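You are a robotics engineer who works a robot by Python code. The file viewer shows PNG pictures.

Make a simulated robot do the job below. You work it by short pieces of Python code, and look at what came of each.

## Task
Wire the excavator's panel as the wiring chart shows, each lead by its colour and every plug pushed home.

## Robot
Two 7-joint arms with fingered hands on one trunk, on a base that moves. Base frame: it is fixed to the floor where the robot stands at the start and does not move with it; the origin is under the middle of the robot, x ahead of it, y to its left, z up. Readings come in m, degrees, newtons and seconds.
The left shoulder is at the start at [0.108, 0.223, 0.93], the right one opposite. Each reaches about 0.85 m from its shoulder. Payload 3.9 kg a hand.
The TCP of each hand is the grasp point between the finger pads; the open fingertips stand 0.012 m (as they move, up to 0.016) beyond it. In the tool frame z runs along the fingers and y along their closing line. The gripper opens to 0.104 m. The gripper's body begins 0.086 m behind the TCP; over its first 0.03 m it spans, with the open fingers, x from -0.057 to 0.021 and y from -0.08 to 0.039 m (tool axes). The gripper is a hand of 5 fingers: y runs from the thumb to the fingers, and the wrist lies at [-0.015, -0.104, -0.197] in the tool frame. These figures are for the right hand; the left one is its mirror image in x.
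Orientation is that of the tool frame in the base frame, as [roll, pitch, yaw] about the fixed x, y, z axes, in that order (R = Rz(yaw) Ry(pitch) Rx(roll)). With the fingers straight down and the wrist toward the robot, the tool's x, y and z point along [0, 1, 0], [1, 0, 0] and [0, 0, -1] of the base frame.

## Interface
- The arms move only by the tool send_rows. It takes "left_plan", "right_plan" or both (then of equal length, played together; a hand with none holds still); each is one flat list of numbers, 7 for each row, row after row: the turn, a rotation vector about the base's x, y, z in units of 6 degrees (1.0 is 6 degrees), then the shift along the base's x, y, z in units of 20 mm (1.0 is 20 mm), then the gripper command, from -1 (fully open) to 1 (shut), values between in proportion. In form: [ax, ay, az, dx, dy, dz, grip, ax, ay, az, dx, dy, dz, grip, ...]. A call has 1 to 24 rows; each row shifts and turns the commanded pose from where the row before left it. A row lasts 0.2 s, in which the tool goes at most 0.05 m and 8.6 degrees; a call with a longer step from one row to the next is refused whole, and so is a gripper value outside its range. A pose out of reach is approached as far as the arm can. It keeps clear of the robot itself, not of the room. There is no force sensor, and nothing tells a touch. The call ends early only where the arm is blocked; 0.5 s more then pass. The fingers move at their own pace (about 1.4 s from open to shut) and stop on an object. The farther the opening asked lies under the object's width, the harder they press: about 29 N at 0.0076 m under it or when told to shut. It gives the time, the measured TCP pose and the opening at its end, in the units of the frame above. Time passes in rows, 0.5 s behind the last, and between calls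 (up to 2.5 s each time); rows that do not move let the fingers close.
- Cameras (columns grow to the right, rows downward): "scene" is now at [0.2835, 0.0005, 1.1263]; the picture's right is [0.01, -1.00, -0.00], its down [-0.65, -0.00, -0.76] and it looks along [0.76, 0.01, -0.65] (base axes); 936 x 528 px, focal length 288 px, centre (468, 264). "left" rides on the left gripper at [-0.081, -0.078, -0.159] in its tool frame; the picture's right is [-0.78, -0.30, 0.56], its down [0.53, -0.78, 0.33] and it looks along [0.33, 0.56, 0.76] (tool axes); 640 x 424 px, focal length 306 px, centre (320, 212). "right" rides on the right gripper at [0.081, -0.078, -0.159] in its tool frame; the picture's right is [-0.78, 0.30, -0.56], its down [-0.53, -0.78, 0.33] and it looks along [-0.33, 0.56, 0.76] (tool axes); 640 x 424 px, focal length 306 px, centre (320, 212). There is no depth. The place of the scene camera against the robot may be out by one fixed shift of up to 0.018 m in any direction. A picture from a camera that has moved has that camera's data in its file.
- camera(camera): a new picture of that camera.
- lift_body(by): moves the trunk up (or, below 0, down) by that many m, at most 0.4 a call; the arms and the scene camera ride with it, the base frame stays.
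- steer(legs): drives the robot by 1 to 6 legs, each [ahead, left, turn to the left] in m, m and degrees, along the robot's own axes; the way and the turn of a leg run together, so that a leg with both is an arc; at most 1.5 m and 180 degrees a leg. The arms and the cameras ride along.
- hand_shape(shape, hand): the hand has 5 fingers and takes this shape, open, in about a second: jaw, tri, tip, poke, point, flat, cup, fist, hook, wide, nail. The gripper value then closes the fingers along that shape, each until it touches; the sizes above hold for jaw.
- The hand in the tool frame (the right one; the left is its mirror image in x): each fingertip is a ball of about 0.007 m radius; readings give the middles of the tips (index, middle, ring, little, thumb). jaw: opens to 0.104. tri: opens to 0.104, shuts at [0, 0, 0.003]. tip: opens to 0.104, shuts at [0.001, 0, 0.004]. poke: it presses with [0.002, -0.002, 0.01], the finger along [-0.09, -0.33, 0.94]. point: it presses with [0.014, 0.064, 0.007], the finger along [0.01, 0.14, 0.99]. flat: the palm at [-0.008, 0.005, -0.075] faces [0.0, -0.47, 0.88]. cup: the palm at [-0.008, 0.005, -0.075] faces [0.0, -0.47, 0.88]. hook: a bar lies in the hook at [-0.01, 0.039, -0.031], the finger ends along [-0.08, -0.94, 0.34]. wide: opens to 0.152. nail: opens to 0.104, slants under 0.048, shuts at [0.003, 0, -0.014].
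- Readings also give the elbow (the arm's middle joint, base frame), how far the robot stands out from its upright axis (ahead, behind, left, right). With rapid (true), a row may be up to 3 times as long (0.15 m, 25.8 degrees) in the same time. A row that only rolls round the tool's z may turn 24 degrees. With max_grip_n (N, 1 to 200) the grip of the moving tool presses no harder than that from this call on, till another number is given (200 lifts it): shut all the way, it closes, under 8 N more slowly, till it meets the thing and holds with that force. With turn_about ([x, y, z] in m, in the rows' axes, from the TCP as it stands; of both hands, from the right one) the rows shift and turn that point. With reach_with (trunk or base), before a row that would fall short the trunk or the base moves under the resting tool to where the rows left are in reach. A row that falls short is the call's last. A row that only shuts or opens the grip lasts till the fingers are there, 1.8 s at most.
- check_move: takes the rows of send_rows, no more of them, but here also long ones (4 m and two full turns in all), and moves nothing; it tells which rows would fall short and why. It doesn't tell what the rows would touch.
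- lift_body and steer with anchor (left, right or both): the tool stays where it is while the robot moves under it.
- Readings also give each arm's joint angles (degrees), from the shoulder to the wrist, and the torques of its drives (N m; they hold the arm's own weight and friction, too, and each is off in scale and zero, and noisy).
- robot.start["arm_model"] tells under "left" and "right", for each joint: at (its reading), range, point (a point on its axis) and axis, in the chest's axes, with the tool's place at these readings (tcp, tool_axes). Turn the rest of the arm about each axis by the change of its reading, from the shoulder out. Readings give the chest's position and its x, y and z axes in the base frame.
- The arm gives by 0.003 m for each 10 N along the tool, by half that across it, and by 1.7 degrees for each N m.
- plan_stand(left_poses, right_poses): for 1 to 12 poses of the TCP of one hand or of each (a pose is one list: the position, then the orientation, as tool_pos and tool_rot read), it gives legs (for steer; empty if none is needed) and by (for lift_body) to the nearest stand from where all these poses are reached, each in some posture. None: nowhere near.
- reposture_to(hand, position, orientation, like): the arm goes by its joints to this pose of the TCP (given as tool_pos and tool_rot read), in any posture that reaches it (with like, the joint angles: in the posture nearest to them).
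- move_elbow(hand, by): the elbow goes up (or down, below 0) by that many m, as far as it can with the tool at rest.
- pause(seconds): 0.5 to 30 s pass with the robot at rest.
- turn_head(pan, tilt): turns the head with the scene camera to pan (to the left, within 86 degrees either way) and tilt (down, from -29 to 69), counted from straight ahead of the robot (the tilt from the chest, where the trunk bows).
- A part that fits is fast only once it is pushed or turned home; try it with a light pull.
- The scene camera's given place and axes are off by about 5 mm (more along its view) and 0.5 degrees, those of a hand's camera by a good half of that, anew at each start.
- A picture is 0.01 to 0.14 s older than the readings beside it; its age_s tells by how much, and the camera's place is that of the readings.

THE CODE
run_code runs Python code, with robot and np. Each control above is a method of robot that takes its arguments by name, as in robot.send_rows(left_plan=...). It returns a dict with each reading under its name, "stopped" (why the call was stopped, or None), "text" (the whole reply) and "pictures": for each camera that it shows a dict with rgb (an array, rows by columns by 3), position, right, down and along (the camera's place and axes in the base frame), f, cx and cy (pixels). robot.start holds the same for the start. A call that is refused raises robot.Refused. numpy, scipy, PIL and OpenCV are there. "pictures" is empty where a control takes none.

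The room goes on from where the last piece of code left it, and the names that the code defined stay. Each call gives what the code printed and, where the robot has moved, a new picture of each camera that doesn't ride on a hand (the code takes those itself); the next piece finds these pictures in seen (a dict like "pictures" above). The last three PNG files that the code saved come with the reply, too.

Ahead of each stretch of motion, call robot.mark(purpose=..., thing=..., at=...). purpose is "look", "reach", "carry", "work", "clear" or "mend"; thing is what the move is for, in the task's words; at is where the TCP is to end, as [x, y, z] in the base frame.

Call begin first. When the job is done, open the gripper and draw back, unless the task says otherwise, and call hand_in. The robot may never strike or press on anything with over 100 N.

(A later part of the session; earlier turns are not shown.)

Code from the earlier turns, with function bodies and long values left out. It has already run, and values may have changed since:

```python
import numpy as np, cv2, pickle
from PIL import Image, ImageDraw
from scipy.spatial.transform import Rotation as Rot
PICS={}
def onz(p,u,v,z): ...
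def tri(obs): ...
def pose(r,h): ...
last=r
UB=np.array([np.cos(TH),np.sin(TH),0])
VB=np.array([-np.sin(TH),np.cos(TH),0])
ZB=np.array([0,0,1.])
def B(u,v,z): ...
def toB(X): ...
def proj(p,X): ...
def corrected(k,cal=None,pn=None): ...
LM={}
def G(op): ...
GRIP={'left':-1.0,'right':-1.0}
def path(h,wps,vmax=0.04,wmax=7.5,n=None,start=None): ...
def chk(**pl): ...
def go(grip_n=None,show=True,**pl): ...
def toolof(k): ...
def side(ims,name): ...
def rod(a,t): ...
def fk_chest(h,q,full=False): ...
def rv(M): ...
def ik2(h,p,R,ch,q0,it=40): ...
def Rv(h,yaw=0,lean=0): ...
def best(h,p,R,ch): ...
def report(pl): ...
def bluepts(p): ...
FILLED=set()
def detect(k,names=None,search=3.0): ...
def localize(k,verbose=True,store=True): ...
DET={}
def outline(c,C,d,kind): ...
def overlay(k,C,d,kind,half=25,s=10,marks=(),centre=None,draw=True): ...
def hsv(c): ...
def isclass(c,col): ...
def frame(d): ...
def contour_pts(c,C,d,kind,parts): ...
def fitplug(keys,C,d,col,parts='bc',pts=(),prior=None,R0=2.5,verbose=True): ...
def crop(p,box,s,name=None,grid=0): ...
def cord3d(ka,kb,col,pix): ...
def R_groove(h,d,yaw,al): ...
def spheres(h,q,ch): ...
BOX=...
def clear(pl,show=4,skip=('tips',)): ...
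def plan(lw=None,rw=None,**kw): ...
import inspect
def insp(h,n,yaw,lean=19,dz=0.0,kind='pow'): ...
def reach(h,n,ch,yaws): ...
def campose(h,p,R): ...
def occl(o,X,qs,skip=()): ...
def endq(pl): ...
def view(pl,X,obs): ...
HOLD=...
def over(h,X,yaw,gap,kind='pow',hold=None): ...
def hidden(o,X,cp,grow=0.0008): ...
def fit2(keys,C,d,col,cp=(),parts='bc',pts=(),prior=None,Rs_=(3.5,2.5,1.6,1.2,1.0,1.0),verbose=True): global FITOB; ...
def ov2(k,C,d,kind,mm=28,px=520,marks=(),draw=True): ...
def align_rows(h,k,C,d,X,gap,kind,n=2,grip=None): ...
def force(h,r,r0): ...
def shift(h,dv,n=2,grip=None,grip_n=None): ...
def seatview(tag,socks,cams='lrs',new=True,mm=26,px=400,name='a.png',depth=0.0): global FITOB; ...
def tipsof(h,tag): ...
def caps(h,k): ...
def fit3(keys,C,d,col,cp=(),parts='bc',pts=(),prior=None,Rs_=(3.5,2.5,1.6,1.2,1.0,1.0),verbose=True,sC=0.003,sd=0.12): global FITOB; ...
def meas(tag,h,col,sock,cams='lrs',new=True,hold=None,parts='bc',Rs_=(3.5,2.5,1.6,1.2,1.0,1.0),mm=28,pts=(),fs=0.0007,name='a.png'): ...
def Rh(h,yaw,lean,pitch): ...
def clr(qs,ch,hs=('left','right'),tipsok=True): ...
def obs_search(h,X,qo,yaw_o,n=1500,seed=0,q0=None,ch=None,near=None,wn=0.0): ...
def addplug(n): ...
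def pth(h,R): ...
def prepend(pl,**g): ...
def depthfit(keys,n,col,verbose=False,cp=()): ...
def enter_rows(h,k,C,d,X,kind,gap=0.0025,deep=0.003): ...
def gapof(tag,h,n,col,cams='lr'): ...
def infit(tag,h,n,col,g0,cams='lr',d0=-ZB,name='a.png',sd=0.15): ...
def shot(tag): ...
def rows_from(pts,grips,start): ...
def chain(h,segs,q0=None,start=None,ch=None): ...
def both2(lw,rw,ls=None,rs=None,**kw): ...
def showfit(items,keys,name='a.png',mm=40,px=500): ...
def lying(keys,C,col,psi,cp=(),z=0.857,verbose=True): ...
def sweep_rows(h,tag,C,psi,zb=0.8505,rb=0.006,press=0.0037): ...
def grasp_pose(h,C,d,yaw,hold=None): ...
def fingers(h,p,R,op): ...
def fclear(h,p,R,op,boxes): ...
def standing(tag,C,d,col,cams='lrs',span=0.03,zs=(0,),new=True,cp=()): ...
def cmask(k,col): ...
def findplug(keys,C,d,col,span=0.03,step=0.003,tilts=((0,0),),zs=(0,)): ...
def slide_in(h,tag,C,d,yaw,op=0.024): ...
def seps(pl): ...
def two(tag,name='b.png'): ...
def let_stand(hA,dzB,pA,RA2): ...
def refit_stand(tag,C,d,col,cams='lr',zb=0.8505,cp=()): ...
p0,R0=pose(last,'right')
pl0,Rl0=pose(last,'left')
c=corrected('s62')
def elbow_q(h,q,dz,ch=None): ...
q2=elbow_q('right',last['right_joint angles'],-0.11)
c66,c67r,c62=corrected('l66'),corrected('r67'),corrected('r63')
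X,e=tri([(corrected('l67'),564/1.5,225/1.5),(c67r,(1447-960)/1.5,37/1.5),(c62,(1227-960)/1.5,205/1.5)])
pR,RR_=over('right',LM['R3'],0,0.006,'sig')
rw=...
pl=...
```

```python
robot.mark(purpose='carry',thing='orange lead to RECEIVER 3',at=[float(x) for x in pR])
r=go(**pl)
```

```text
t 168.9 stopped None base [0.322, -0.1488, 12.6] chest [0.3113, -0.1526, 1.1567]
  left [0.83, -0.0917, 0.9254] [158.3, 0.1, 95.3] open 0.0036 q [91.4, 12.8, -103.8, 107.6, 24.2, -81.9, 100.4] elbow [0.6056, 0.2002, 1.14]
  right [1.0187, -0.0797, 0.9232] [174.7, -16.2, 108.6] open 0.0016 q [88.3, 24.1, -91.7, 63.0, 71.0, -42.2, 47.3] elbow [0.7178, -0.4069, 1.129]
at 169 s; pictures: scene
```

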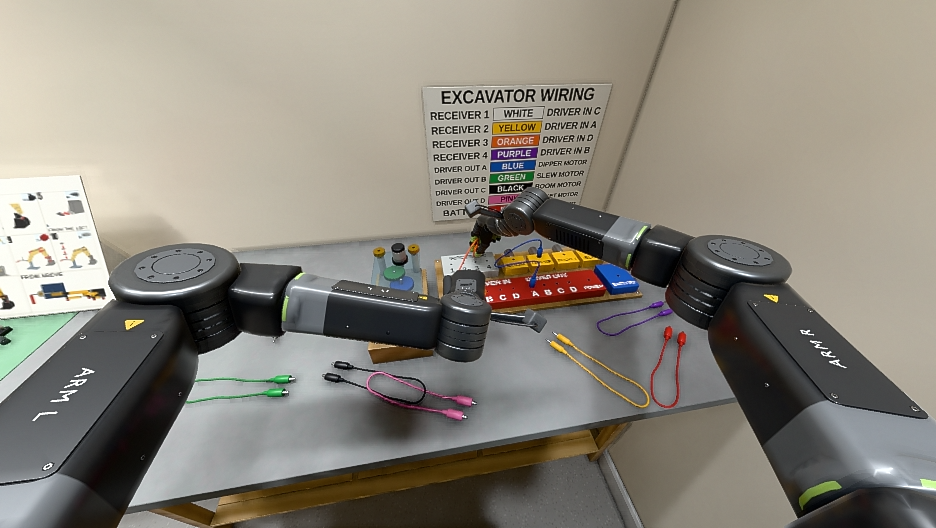

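```python
C2,d2,H2=meas('70','right','orange','R3',cams='lr',parts='bcp',mm=32); two('70')
```

```text
l70 10 marks rms 0.12 pn [ 1.4  0.1 -1.2] [0.05 0.03 0.08]
r70 4 marks rms 0.31 pn [-0.3 -0.1 -0.2] [ 0.    0.03 -0.01]
s70 13 marks rms 0.19 pn [-0.1  0.1  0. ] [-0.03  0.01  0.02]
predicted tip-socket mm [-1.6 -0.8  6.6] d [-0.001  0.    -1.   ]
fit n [20, 29] rms 0.99 C [ 0.9473 -0.3785  0.9204] d [-0.12   0.106 -0.987] sd mm [0.23 0.05 0.27] deg [0.8 0.3]
in tool [0.0019 0.0003 0.0049] [-0.173 -0.207  0.963] finger dist [10.4 12.4  9.8]
tip-socket mm [-6.1  2.4  7. ] centre-socket [-2.8 -0.5 33.9]
at 169 s; pictures: a.png, b.png
```

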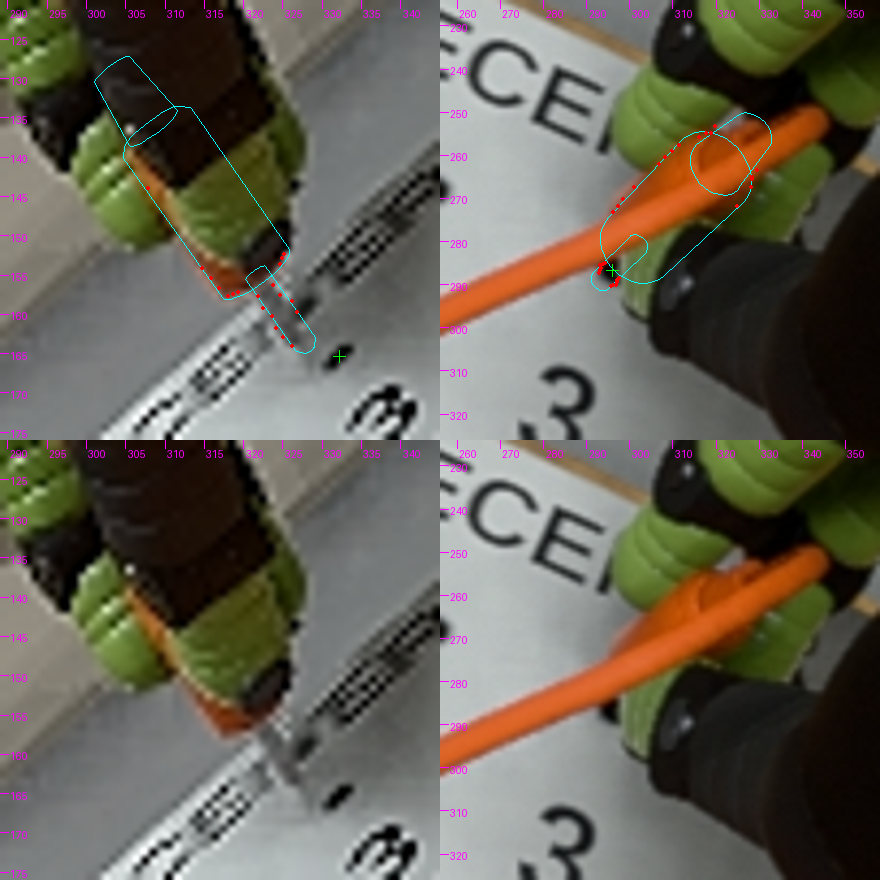

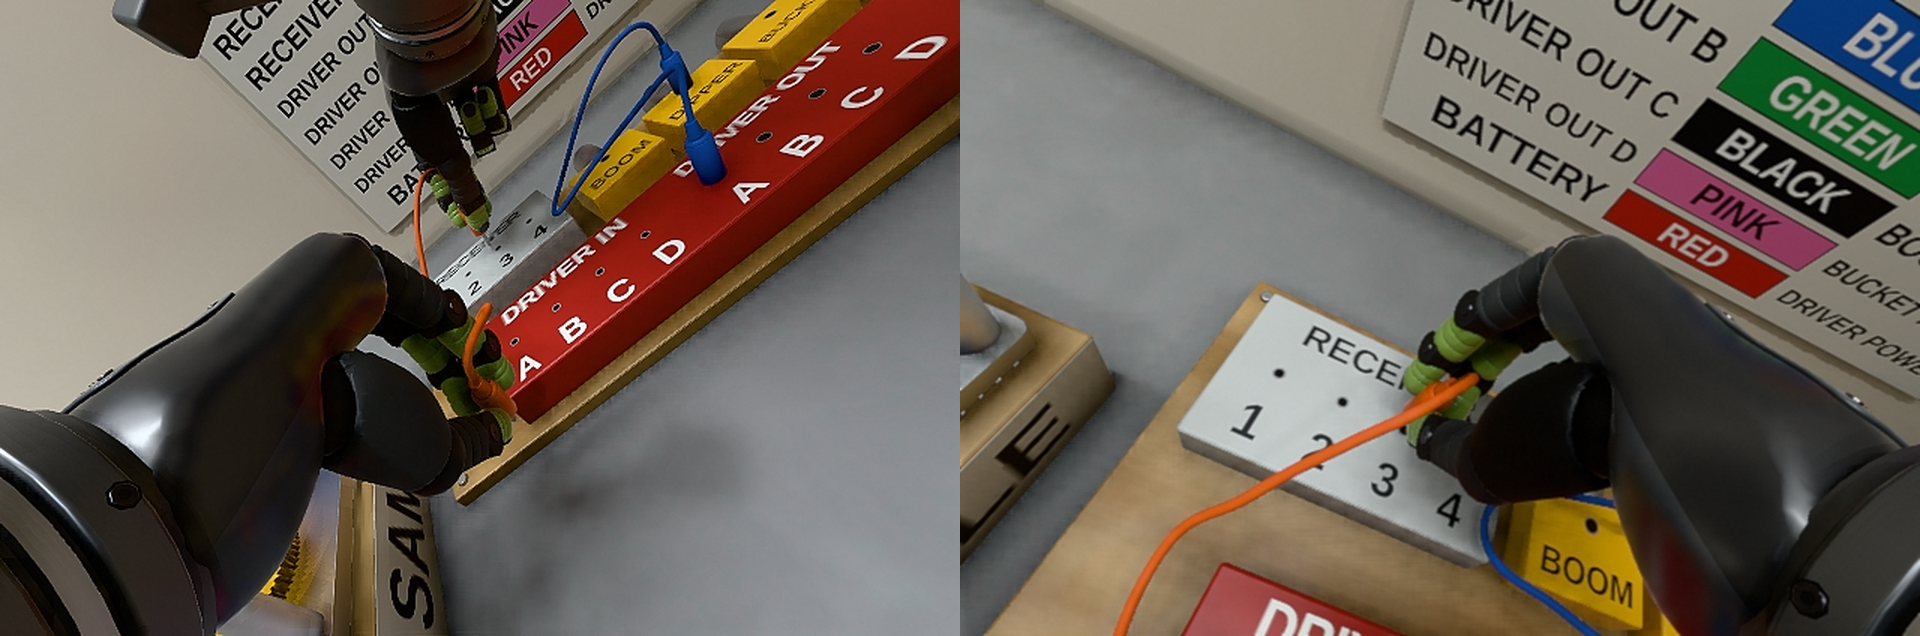

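```python
def enh(k,box,s,lo=None,hi=None,grid=5):
    p=dict(PICS[k]); a=p['rgb'].astype(float); sub=a[box[1]:box[3],box[0]:box[2]]
    lo=np.percentile(sub,1) if lo is None else lo; hi=np.percentile(sub,99.5) if hi is None else hi
    p['rgb']=np.clip((a-lo)/(hi-lo),0,1).__pow__(0.8).__mul__(255).astype(np.uint8); return crop(p,box,s,None,grid)
side([enh('r69',(285,245,340,300),11),enh('r70',(285,245,340,300),11),enh('l70',(305,138,340,173),17)],'a.png')
```

```text
at 169 s; pictures: a.png
```

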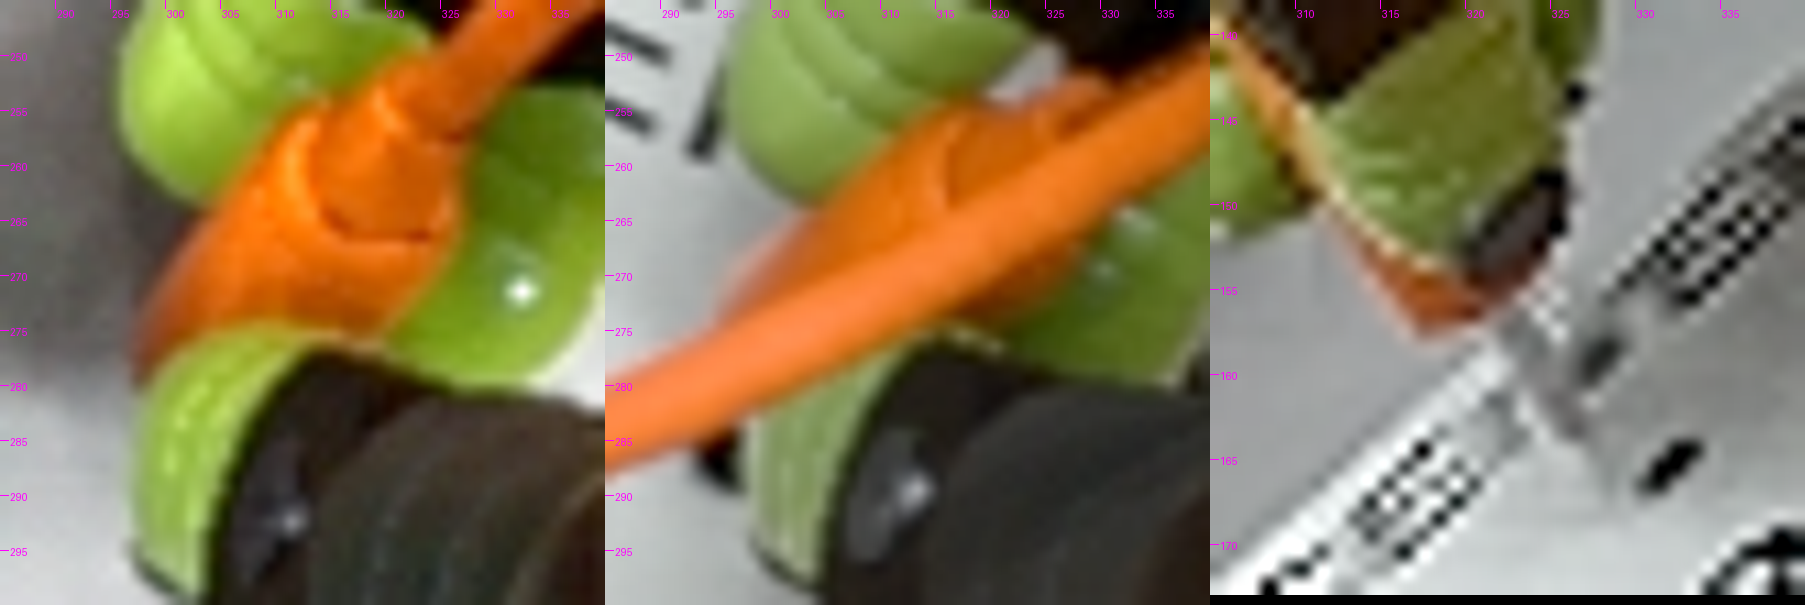

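```python
EXCL={}
def segd(P,a,b):
    a=np.array(a,float);b=np.array(b,float); t=np.clip(((P-a)@(b-a))/max((b-a)@(b-a),1e-9),0,1); return np.linalg.norm(P-a-t[:,None]*(b-a),axis=1)
src=inspect.getsource(fit3)
src=src.replace("cq=contour_pts(c,C,d,kind,parts if dist<0.5 else parts.replace('c',''))","pk=parts[k[0]] if isinstance(parts,dict) else parts; cq=contour_pts(c,C,d,kind,pk if dist<0.5 else pk.replace('c',''))")
src=src.replace("            if len(cp): ok&=","            for x0,y0,x1,y1,rr in EXCL.get(k,[]): ok&=segd(e,(x0,y0),(x1,y1))>rr\n            if len(cp): ok&=")
FIT3SRC=src; exec(src)
EXCL['r70']=[(285,283.5,340,254,5.5)]
C2,d2,H2=meas('70','right','orange','R3',cams='lr',parts={'l':'bcp','r':'bc'},mm=32,new=False,hold=(np.array([0.0016,0.001,0.005]),np.array([-0.17,-0.12,0.978])))
print(last['right_fingertips'])
```

```text
predicted tip-socket mm [-3.   2.3  6.7] d [-0.032  0.113 -0.993]
fit n [22, 14] rms 0.66 C [ 0.9482 -0.3786  0.92  ] d [-0.056  0.122 -0.991] sd mm [0.25 0.07 0.29] deg [0.7 0.4]
in tool [0.0017 0.0012 0.0054] [-0.16  -0.144  0.977] finger dist [10.  11.9 10.6]
tip-socket mm [-3.5  2.7  6.4] centre-socket [-1.9 -0.6 33.4]
[[0.0088, 0.0089, 0.0041], [-0.0092, 0.0056, 0.0033], [-0.0255, -0.0041, -0.0657], [-0.0375, -0.0056, -0.0712], [-0.0019, -0.0086, 0.0033]]
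at 169 s; pictures: a.png
```

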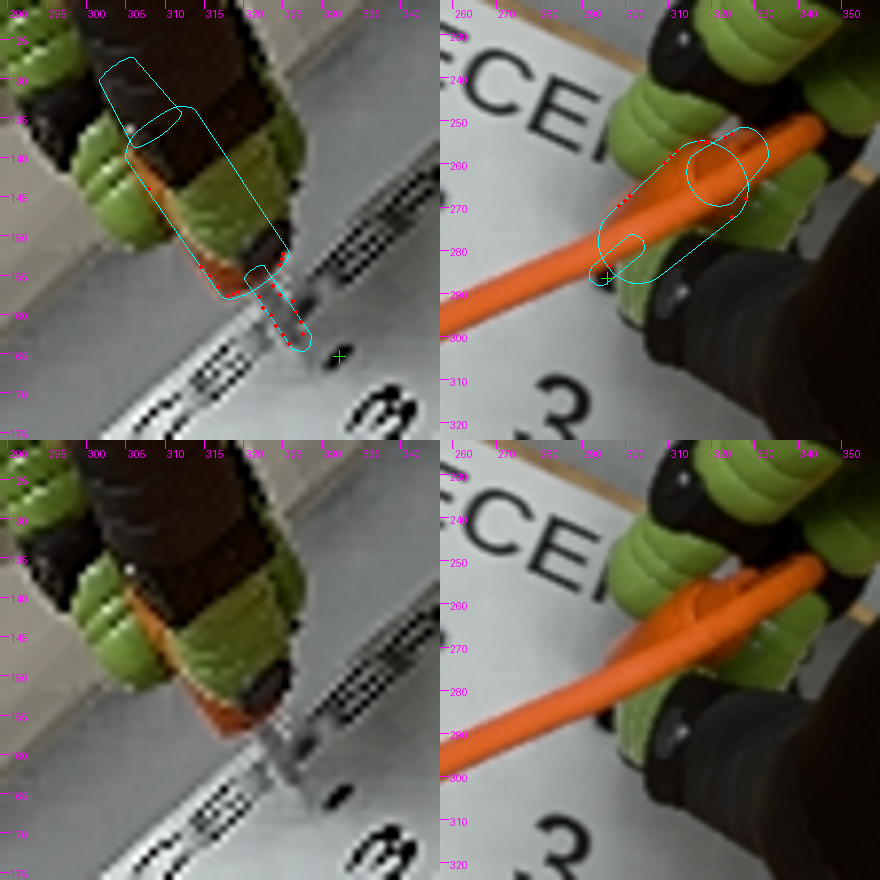

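```python
HOLD['right']=H2
def align2(h,tag,X,yaw,gap,kind):
    pT,RT=toolof(h[0]+tag); pn,Rn=over(h,X,yaw,gap,kind); print('turn',np.degrees(Rot.from_matrix(Rn@RT.T).magnitude()).round(1),'shift',((toB(pn-pT))*1000).round(1))
    rows=path(h,[(pn,Rn)],vmax=0.01,wmax=6,start=(pT,RT)); report({h:rows}); clear({h:rows}); return rows
rows=align2('right','70',LM['R3'],14,0.004,'sig'); r=go(right=rows)
```

```text
turn 15.5 shift [ 2.3  0.8 -1.9]
right 4 q [ 88.  23. -91.  60.  78. -39.  25.] elbow end [ 0.57 -0.6   1.13] minV -0.605 minZ 1.125 wrist [ 0.83 -0.46  1.1 ] err 0.0 margin 46.0
[(0.054, 'arms', 3, ('mcp', 'cam')), (0.077, 'r:panel', 3, 'thenar'), (0.094, 'r:pOA', 0, 'palm'), (0.098, 'r:pDipper', 0, 'little')]
t 170.3 stopped None base [0.322, -0.1488, 12.6] chest [0.3096, -0.1514, 1.1607]
  right [1.0209, -0.0797, 0.9207] [171.6, -8.9, 122.7] open 0.0017 q [87.2, 22.9, -91.0, 59.1, 78.6, -39.0, 24.3] elbow [0.7187, -0.4018, 1.1287]
at 170 s; pictures: scene
```

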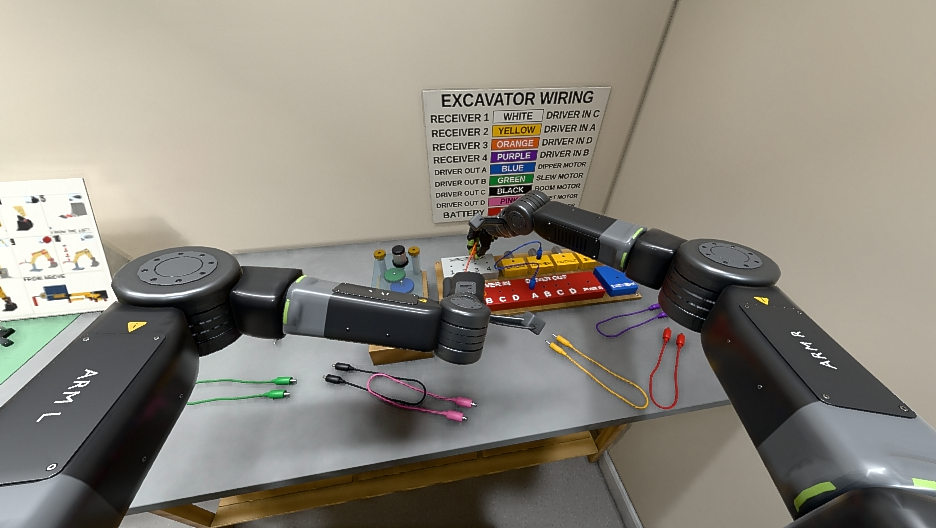

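```python
C2,d2,H2=meas('71','right','orange','R3',cams='lr',parts={'l':'bcp','r':'bc'},mm=32,Rs_=(2.5,1.6,1.2,1.0,1.0))
```

```text
l71 10 marks rms 0.18 pn [ 1.1 -0.2 -1.1] [0.04 0.03 0.14]
r71 4 marks rms 0.18 pn [-0.6 -0.5 -0.1] [-0.07  0.03 -0.04]
s71 14 marks rms 0.19 pn [-0.3 -0.   0.2] [-0.02  0.01 -0.01]
predicted tip-socket mm [ 1.1 -0.2  2.5] d [ 0.001 -0.004 -1.   ]
fit n [37, 16] rms 0.79 C [ 0.9522 -0.3777  0.916 ] d [ 0.095  0.016 -0.995] sd mm [0.26 0.08 0.26] deg [0.5 0.6]
in tool [0.0017 0.0022 0.0058] [-0.165 -0.048  0.985] finger dist [10.2 11.6 11.8]
tip-socket mm [4.7 0.7 2.3] centre-socket [ 2.1  0.3 29.4]
at 170 s; pictures: a.png
```

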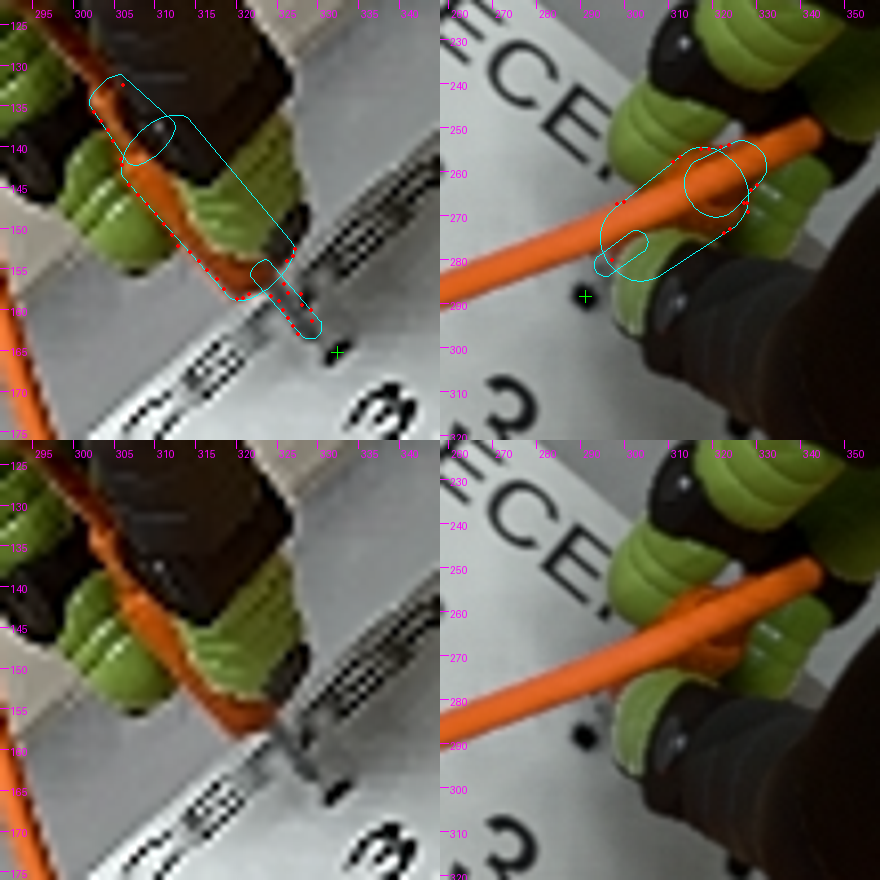

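```python
side([enh('r71',(280,268,310,298),24,lo=30,hi=150),enh('l71',(316,148,340,172),30,lo=20,hi=200)],'a.png')
for k in ['r71','l71']:
    c=corrected(k); print(k,'socket',proj(c,LM['R3']).round(1),DET[k].get('R3'),'tip if centred, gap 2,4,6',[proj(c,LM['R3']+ZB*g).round(1).tolist() for g in(0.002,0.004,0.006)],'dU',(proj(c,LM['R3']+UB*0.001)-proj(c,LM['R3'])).round(2),'dV',(proj(c,LM['R3']+VB*0.001)-proj(c,LM['R3'])).round(2))
```

```text
r71 socket [291.  288.5] (np.float64(291.21130500758727), np.float64(288.5909205867476)) tip if centred, gap 2,4,6 [[292.1, 287.5], [293.3, 286.5], [294.5, 285.5]] dU [ 0.72 -1.07] dV [-1.12 -0.9 ]
l71 socket [332.4 165.2] (np.float64(332.46718355571585), np.float64(164.85557158312298)) tip if centred, gap 2,4,6 [[331.4, 164.1], [330.3, 162.9], [329.3, 161.8]] dU [-0.22 -0.29] dV [-0.63  0.56]
at 170 s; pictures: a.png
```

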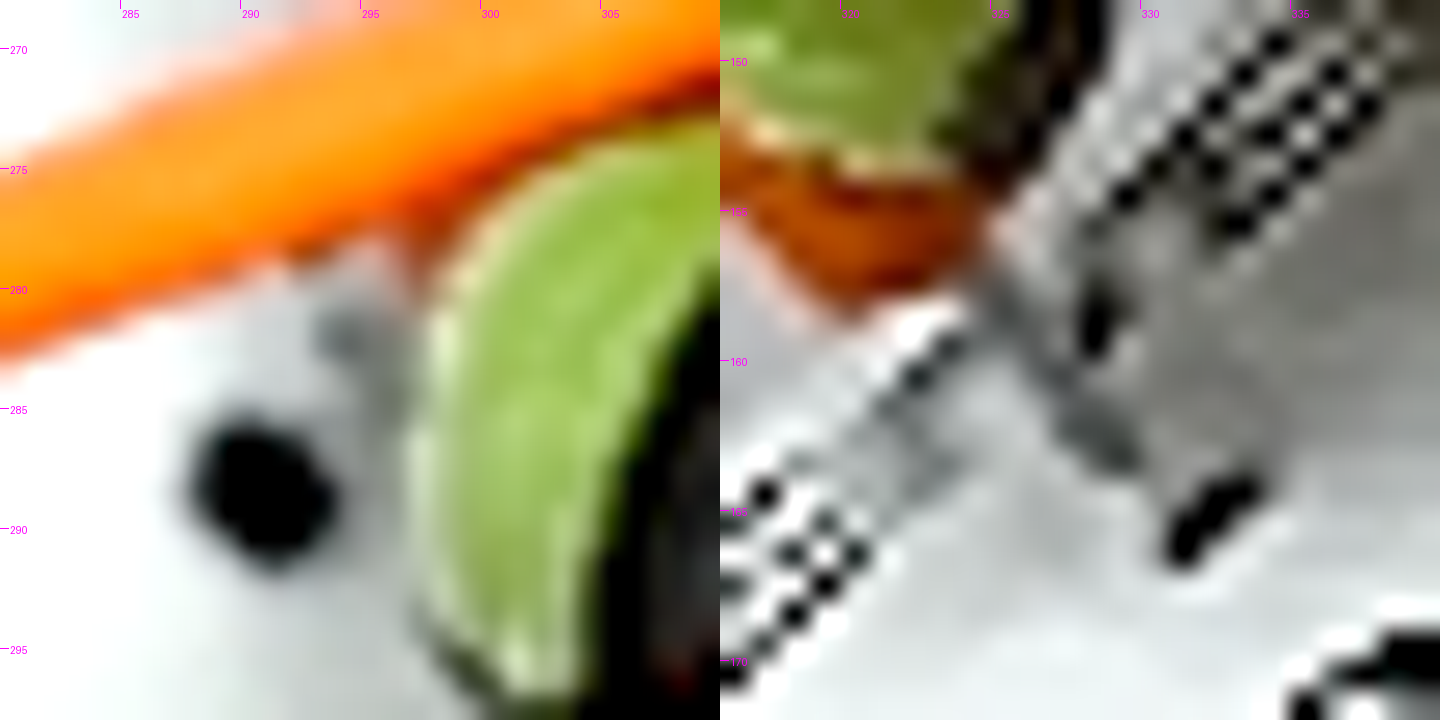

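```python
EXCL['r71']=[(280,279,340,253,5.5)]
C2,d2,H2=meas('71','right','orange','R3',cams='lr',parts={'l':'bcp','r':'bc'},mm=32,new=False,hold=H2,Rs_=(1.6,1.2,1.0,1.0),pts=[('r71',0.0254,295.2,281.7),('l71',0.0254,329,162.2)])
HOLD['right']=H2
rows,pn=enter_rows('right','71',C2,d2,LM['R3'],'sig',gap=0.003,deep=0.003)
robot.mark(purpose='work',thing='orange plug into RECEIVER 3',at=[float(x) for x in pn-ZB*0.017])
rF=last; r=go(right=rows); print(force('right',r,rF))
```

```text
predicted tip-socket mm [4.7 0.7 2.3] d [ 0.095  0.016 -0.995]
fit n [37, 13] rms 0.75 C [ 0.952  -0.3777  0.916 ] d [ 0.075  0.019 -0.997] sd mm [0.21 0.07 0.22] deg [0.3 0.3]
in tool [0.0017 0.002  0.0057] [-0.157 -0.066  0.985] finger dist [10.3 11.7 11.6]
tip-socket mm [3.9 0.8 2.4] centre-socket [ 1.9  0.3 29.5]
turn 4.4 shift mm [-1.5 -0.2  0.9]
t 171.8 stopped None base [0.322, -0.1488, 12.6] chest [0.3095, -0.1514, 1.1607]
  right [1.0196, -0.0801, 0.9158] [175.9, -9.0, 122.0] open 0.0016 q [87.3, 20.5, -90.1, 54.6, 82.4, -43.4, 20.2] elbow [0.7184, -0.3857, 1.1263]
(array([-1.2, -0.6,  1.4]), array([-0.69, -0.28, -0.24, -0.08,  0.07,  0.06, -0.01]))
at 172 s; pictures: scene, a.png
```

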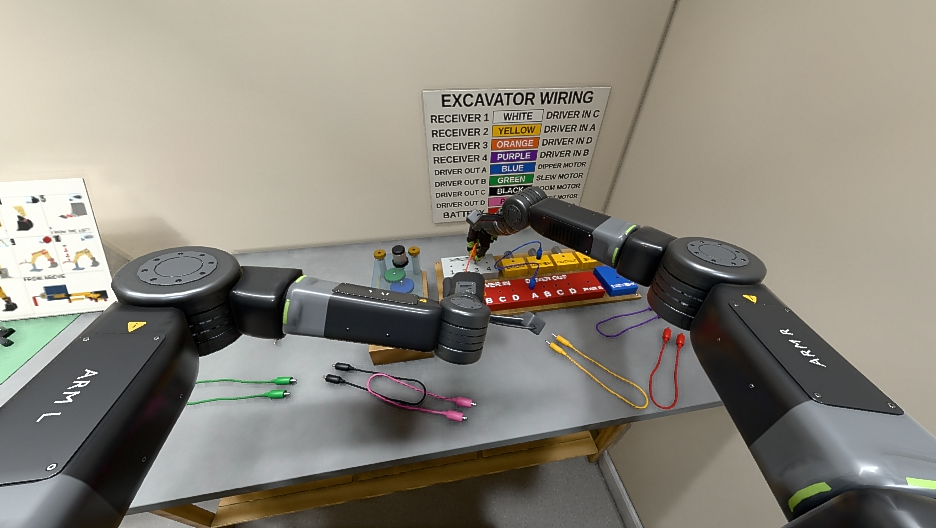

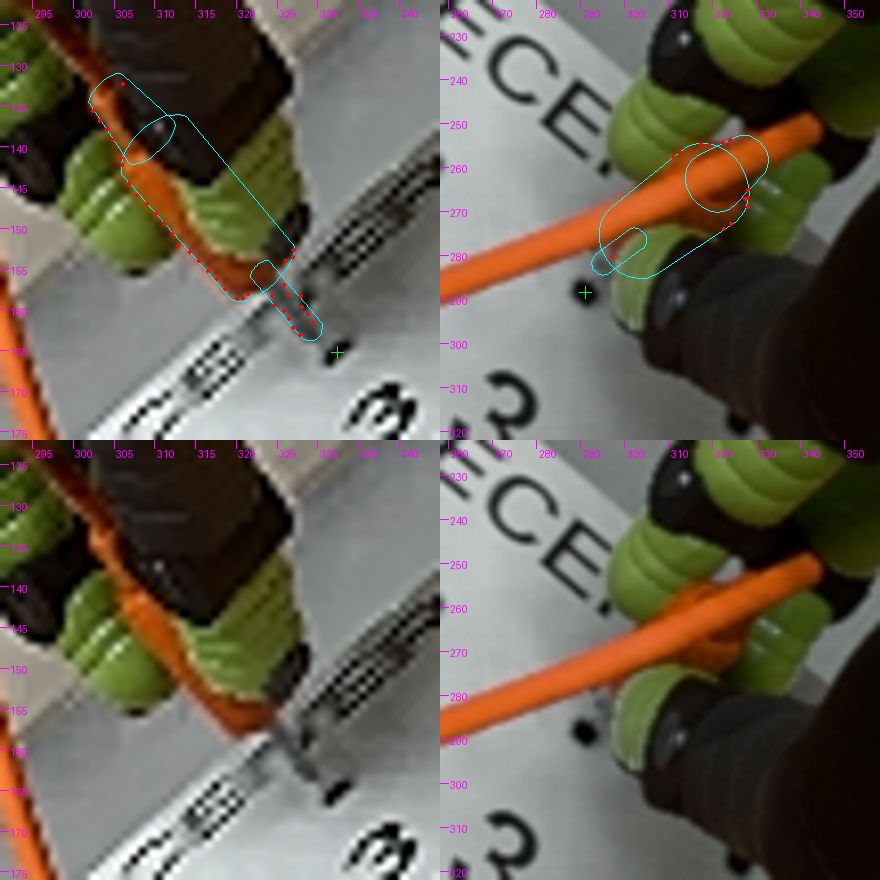

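```python
FILLED.add('R3'); shot('72')
def zoomsock(tag,n,cams='lr',mm=14,px=700,name='a.png',dz=0.005):
    ims=[]
    for c_ in cams:
        k=c_+tag; c=corrected(k); X=LM[n]; u,v=proj(c,X+ZB*dz); half=max(8,int(mm*1e-3*c['f']/((X-c['position'])@c['along']))); s=px/(2*half); box=(int(u)-half,int(v)-half,int(u)+half,int(v)+half)
        im=enh(k,box,s); dr=ImageDraw.Draw(im); r_=0.0022 if n[0] in 'RI' else 0.0033; th=np.arange(25)*np.pi/12
        dr.line([tuple((p-box[:2])*s) for p in proj(c,X+r_*np.stack([np.cos(th),np.sin(th),0*th],1))],fill=(0,255,0))
        dr.line([tuple((p-box[:2])*s) for p in proj(c,np.array([X,X+ZB*0.02]))],fill=(0,255,0)); ims.append(im)
    side(ims,name)
zoomsock('72','R3'); pT,RT=toolof('r72'); print('tip by hold',((toB(pT+RT@(H2[0]+H2[1]*0.0272)-LM['R3']))*1000).round(1))
```

```text
tip by hold [ 0.  -0.2 -1.9]
at 172 s; pictures: a.png
```

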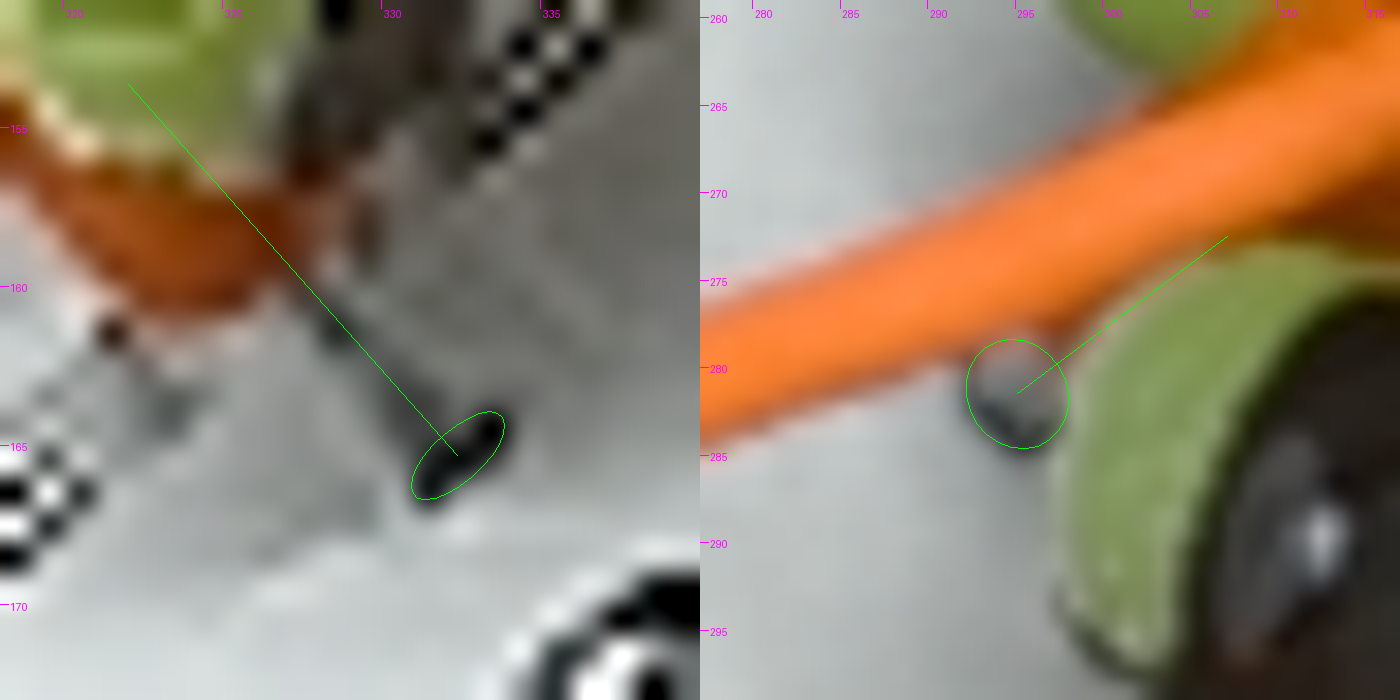

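```python
r=shift('right',B(0,0,-0.015),5); print('vs free',force('right',r,rF))
```

```text
t 173.0 stopped None base [0.322, -0.1488, 12.6] chest [0.3081, -0.153, 1.1607]
 moved mm [ 0.9  1.4 -7.7] asked [  0.   0. -15.] F (array([-3.1, -1.8,  9.1]), array([-5.24, -1.09, -2.7 , -0.52, -0.01, -0.87, -0.17])) open 0.0017 [[0.01, 0.0089, 0.0037], [-0.0092, 0.005, 0.0027], [0.0001, -0.0092, 0.0019]]
vs free (array([-4.2, -2.3, 10.5]), array([-5.93, -1.37, -2.94, -0.6 ,  0.06, -0.81, -0.18]))
at 173 s; pictures: scene
```

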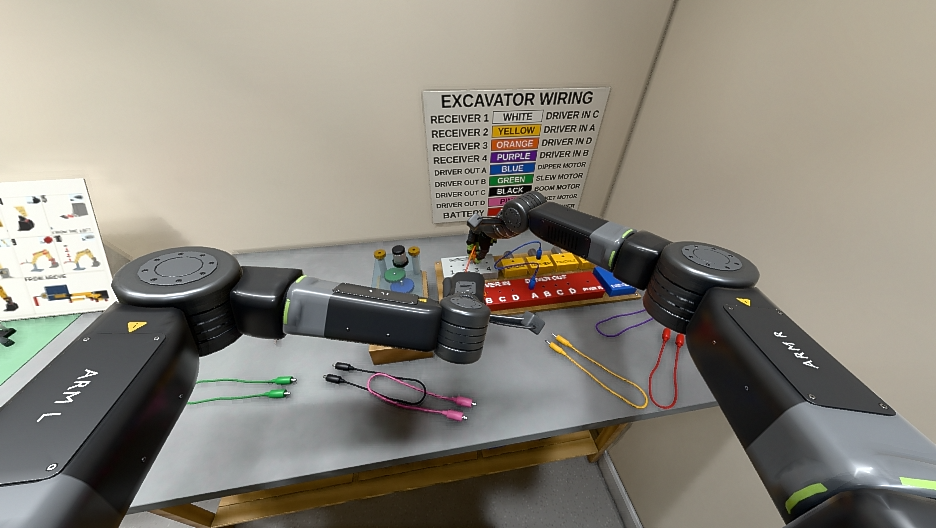

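```python
shot('73'); EXCL['r73']=EXCL['r71']; pT,RT=toolof('r73'); g=(pT+RT@(H2[0]+H2[1]*0.013)-LM['R3']); print('by hold',(toB(g)*1000).round(1))
C3,d3=infit('73','right','R3','orange',max(g[2],0.0005),sd=0.05)
```

```text
by hold [-0.   0.1  3.4]
fit n [25, 14] rms 0.96 C [ 0.9506 -0.378   0.9037] d [-0.033 -0.036 -0.999] sd mm [0.22 0.1  0.25] deg [0.5 0.6]
R3 gap mm 4.15 centre off [0.5 0. ]
at 173 s; pictures: a.png
```

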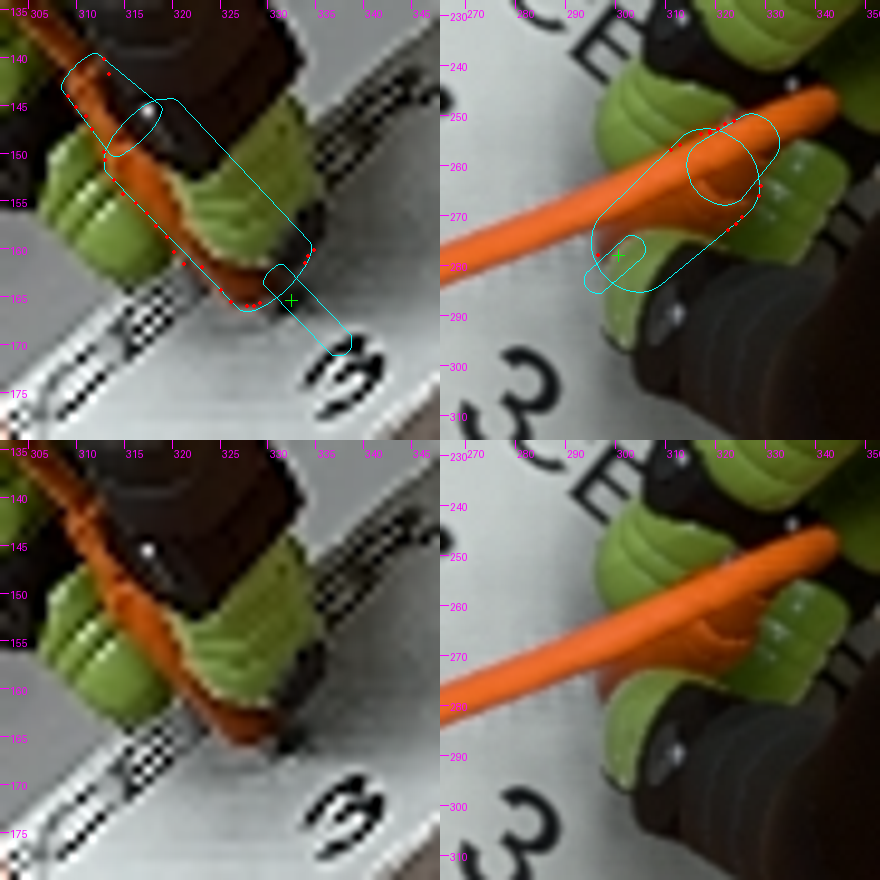

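```python
r=shift('right',B(-0.0015,-0.001,-0.009),3,grip_n=12); print('vs free',force('right',r,rF))
```

```text
t 174.1 stopped None base [0.322, -0.1488, 12.6] chest [0.3065, -0.1505, 1.1616]
 moved mm [-1.5 -1.8 -6.5] asked [-1.5 -1.  -9. ] F (array([3. , 1.6, 3.2]), array([-2.9 ,  1.19, -1.88,  0.21, -0.28, -0.63,  0.  ])) open 0.0014 [[0.0087, 0.0102, 0.0047], [-0.0087, 0.0043, 0.0034], [0.001, -0.0079, 0.0034]]
vs free (array([-1.2, -0.7, 13.7]), array([-8.83, -0.18, -4.82, -0.39, -0.22, -1.44, -0.18]))
at 174 s; pictures: scene
```

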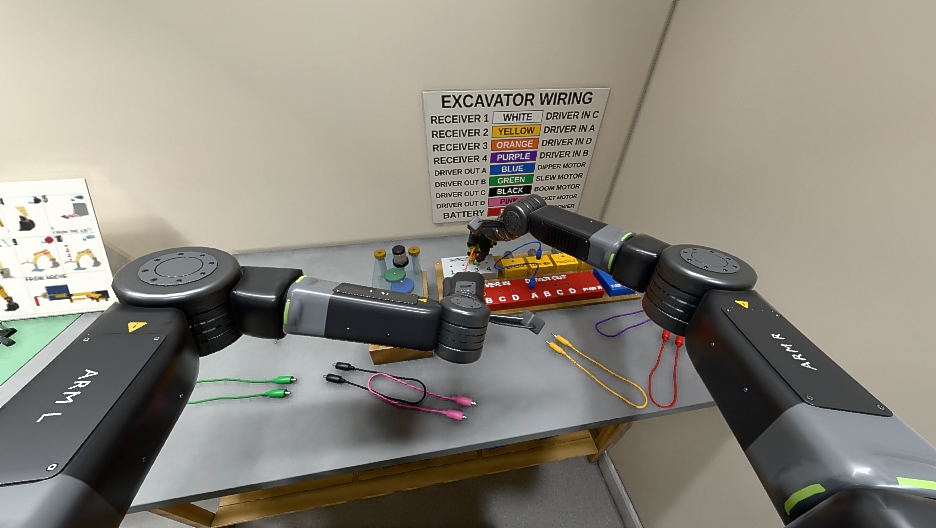

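```python
shot('74'); EXCL['r74']=[(270,277,340,249,5.5)]; pT,RT=toolof('r74'); g=(pT+RT@(H2[0]+H2[1]*0.013)-LM['R3']); print('by hold',(toB(g)*1000).round(1))
C3,d3=infit('74','right','R3','orange',0.001,sd=0.05)
```

```text
by hold [-0.7 -0.1 -2.3]
fit n [19, 10] rms 0.71 C [ 0.9503 -0.3779  0.8995] d [-0.01  -0.008 -1.   ] sd mm [0.26 0.12 0.29] deg [0.6 0.7]
R3 gap mm -0.02 centre off [0.2 0.1]
at 174 s; pictures: a.png
```

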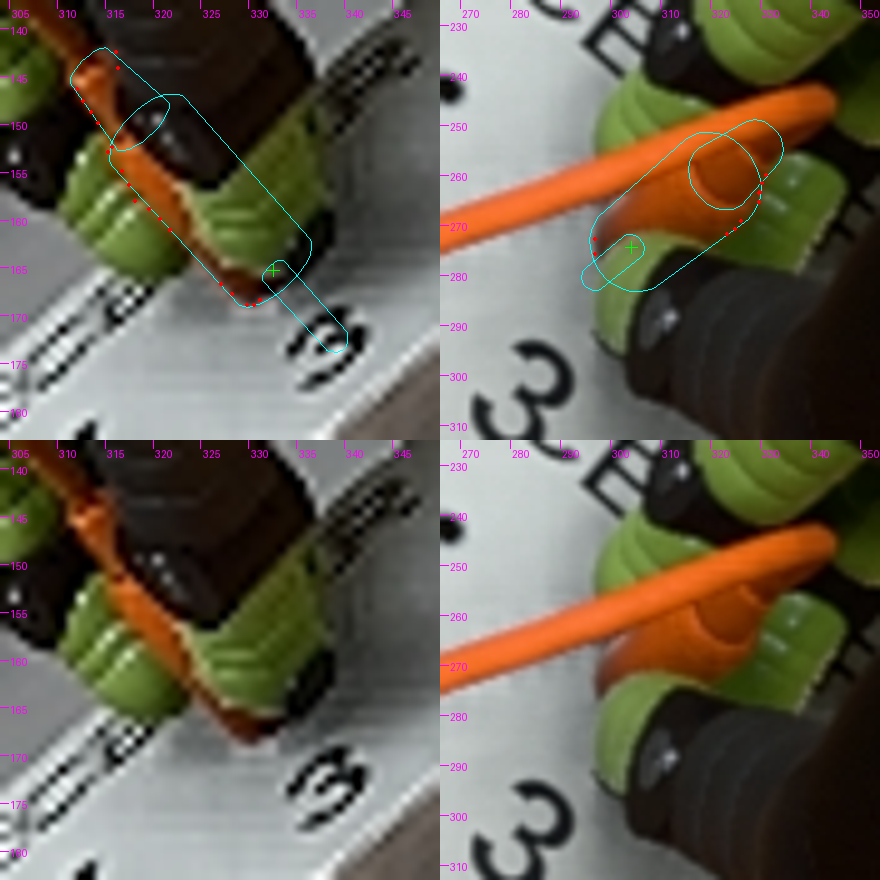

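```python
robot.mark(purpose='work',thing='light pull on the orange plug in RECEIVER 3',at=[float(x) for x in pose(last,'right')[0]+ZB*0.001])
r=shift('right',B(0.0008,0.0005,0.0145),3); print('vs free',force('right',r,rF))
shot('75'); EXCL['r75']=EXCL['r74']; C3,d3=infit('75','right','R3','orange',0.0005,sd=0.05)
_,_,HL=meas('75','left','orange',None,cams='l',new=False,name='c.png')
```

```text
t 175.2 stopped None base [0.3221, -0.1488, 12.6] chest [0.3109, -0.1514, 1.161]
 moved mm [ 0.6 -0.7  1.7] asked [ 0.8  0.5 14.5] F (array([  2.6,  -0. , -19.4]), array([12.38, -0.56,  6.47,  1.14,  0.67,  2.08,  0.3 ])) open 0.0005 [[0.0094, 0.0111, 0.0049], [-0.0085, 0.005, 0.0035], [0.001, -0.0079, 0.0034]]
vs free (array([ 1.4, -0.7, -5.6]), array([ 3.55, -0.74,  1.65,  0.75,  0.45,  0.64,  0.12]))
fit n [26, 10] rms 0.76 C [ 0.9498 -0.3783  0.8995] d [ 0.002 -0.012 -1.   ] sd mm [0.24 0.11 0.25] deg [0.6 0.6]
R3 gap mm -0.08 centre off [-0.3 -0.3]
fit n [18] rms 0.77 C [ 0.7684 -0.3382  0.9174] d [ 0.322  0.142 -0.936] sd mm [0.68 0.46 0.71] deg [0.5 1. ]
in tool [-0.0016 -0.0004  0.0076] [ 0.209 -0.083  0.975] finger dist [10.5 11.8 11.2]
at 175 s; pictures: scene, a.png, c.png
```

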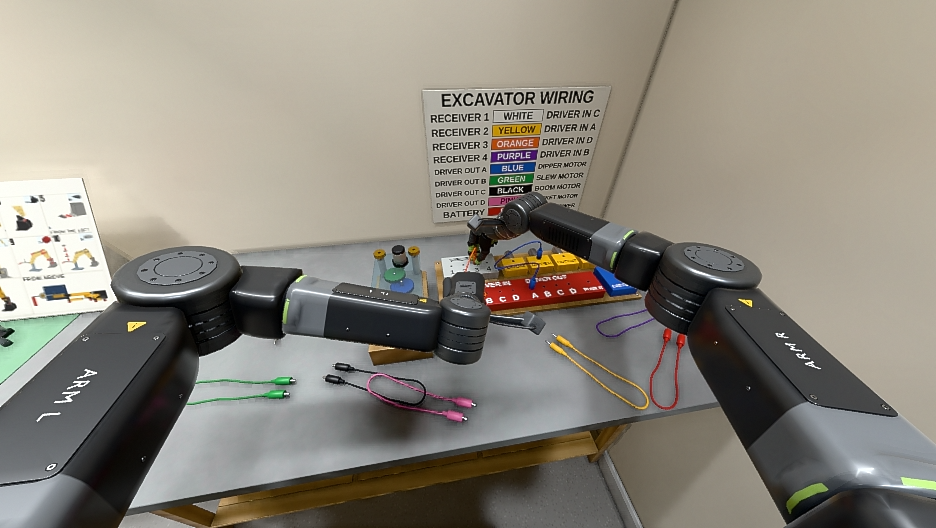

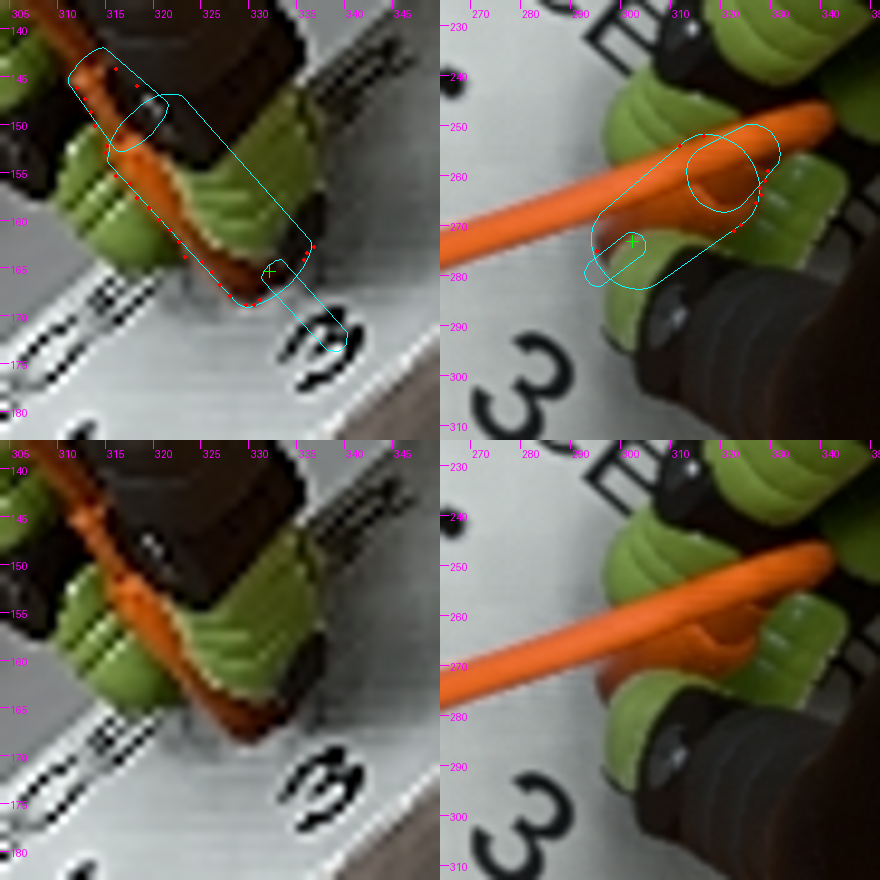

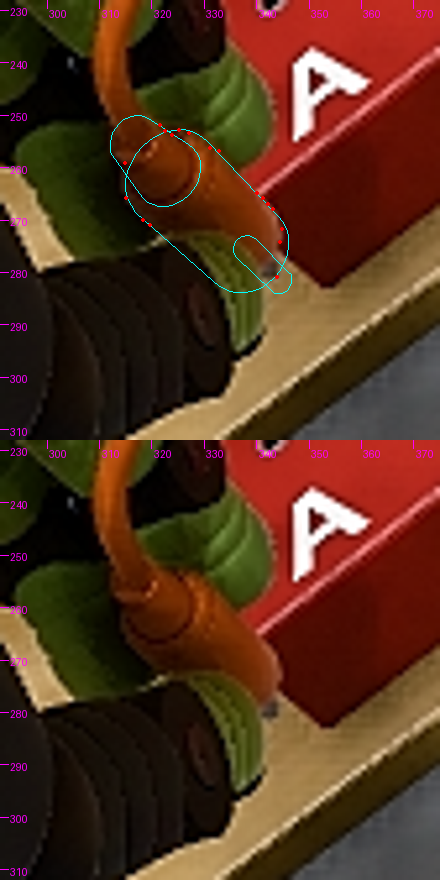

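```python
addplug('R3'); HOLD['left']=(np.array([-0.0015,-0.0002,0.0076]),np.array([0.235,0.0,0.972]))
pL,RL_=over('left',LM['ID'],-8,0.006,'sig')
pT,RT=toolof('r75'); p0=pT+ZB*0.0035; pl0,Rl0=toolof('l75'); GRIP['right']=G(0.028)
for x in ([0.905,-0.615,0.94,18,25,5],[0.90,-0.62,0.94,25,20,10],[0.90,-0.62,0.935,15,28,15]):
    pO,RO=B(*x[:3]),Rh('right',*x[3:])
    rw=[(p0+B(0.004,-0.018,0.022),RT,None,0.014),(B(0.95,-0.45,1.005),Rh('right',15,14,0)),(B(0.925,-0.57,1.005),RO),(pO,RO,G(0.024))]
    lw=[(pl0+B(0.003,-0.003,0.006),Rl0,None,0.0015),(pL+B(-0.02,0.04,0.025),Rh('left',-10,10,6),None,0.02),(pL+ZB*0.008,RL_,None,0.015),(pL,RL_,None,0.008)]
    pl=both2(lw,rw,(pl0,Rl0),(p0,RT),vmax=0.03); view(pl,LM['ID']+ZB*0.010,'right')
GRIP['right']=1.0
```

```text
left 15 q [ 88.  -4. -91.  63.  55. -62.  77.] elbow end [ 0.63 -0.09  1.13] minV -0.089 minZ 1.133 wrist [ 0.74 -0.37  1.12] err 0.0 margin 19.0
right 15 q [ 82.  34. -67.  27. 115. -67. -34.] elbow end [ 0.53 -0.65  1.11] minV -0.655 minZ 1.111 wrist [ 0.82 -0.74  1.1 ] err 0.0 margin 25.0
[(-0.017, 'r:pR3', 0, 'tips'), (0.024, 'l:pOA', 13, 'tips'), (0.032, 'l:gear', 0, 'little'), (0.038, 'r:wallR', 14, 'wrist'), (0.043, 'r:pDipper', 13, 'tips')]
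right cam sees at [ 59. 224.] dist 0.283 elev 48.0 az 84 [(0.036, 'l:fing'), (0.04, 'l:thumb'), (0.049, 'r:wrist')]
head [(0.011, 'l:thumb'), (0.023, 'l:wrist'), (0.024, 'l:thenar')]
left 15 q [ 88.  -4. -91.  63.  55. -62.  77.] elbow end [ 0.63 -0.09  1.13] minV -0.089 minZ 1.133 wrist [ 0.74 -0.37  1.12] err 0.0 margin 19.0
right 15 q [ 80.  37. -65.  31. 116. -66. -43.] elbow end [ 0.52 -0.67  1.11] minV -0.667 minZ 1.105 wrist [ 0.81 -0.75  1.1 ] err 0.0 margin 29.0
[(-0.017, 'r:pR3', 0, 'tips'), (0.024, 'l:pOA', 13, 'tips'), (0.031, 'r:wallR', 14, 'wrist'), (0.032, 'l:gear', 0, 'little'), (0.048, 'r:pDipper', 13, 'tips')]
right cam sees at [ 69. 184.] dist 0.283 elev 45.0 az 78 [(0.039, 'l:fing'), (0.041, 'l:thumb'), (0.049, 'r:wrist')]
head [(0.011, 'l:thumb'), (0.023, 'l:wrist'), (0.024, 'l:thenar')]
left 15 q [ 88.  -4. -91.  63.  55. -62.  77.] elbow end [ 0.63 -0.09  1.13] minV -0.089 minZ 1.133 wrist [ 0.74 -0.37  1.12] err 0.0 margin 19.0
right 15 q [ 73.  42. -60.  41. 121. -57. -36.] elbow end [ 0.49 -0.69  1.08] minV -0.69 minZ 1.08 wrist [ 0.79 -0.76  1.07] err 0.0 margin 39.0
[(-0.017, 'r:pR3', 0, 'tips'), (0.022, 'r:wallR', 14, 'wrist'), (0.024, 'l:pOA', 13, 'tips'), (0.032, 'l:gear', 0, 'little'), (0.047, 'r:pDipper', 12, 'tips')]
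right cam sees at [ 49. 234.] dist 0.282 elev 42.0 az 76 [(0.041, 'l:fing'), (0.043, 'l:thumb'), (0.049, 'r:wrist')]
head [(0.011, 'l:thumb'), (0.023, 'l:wrist'), (0.024, 'l:thenar')]
at 175 s; pictures: none, as the robot has not moved
```

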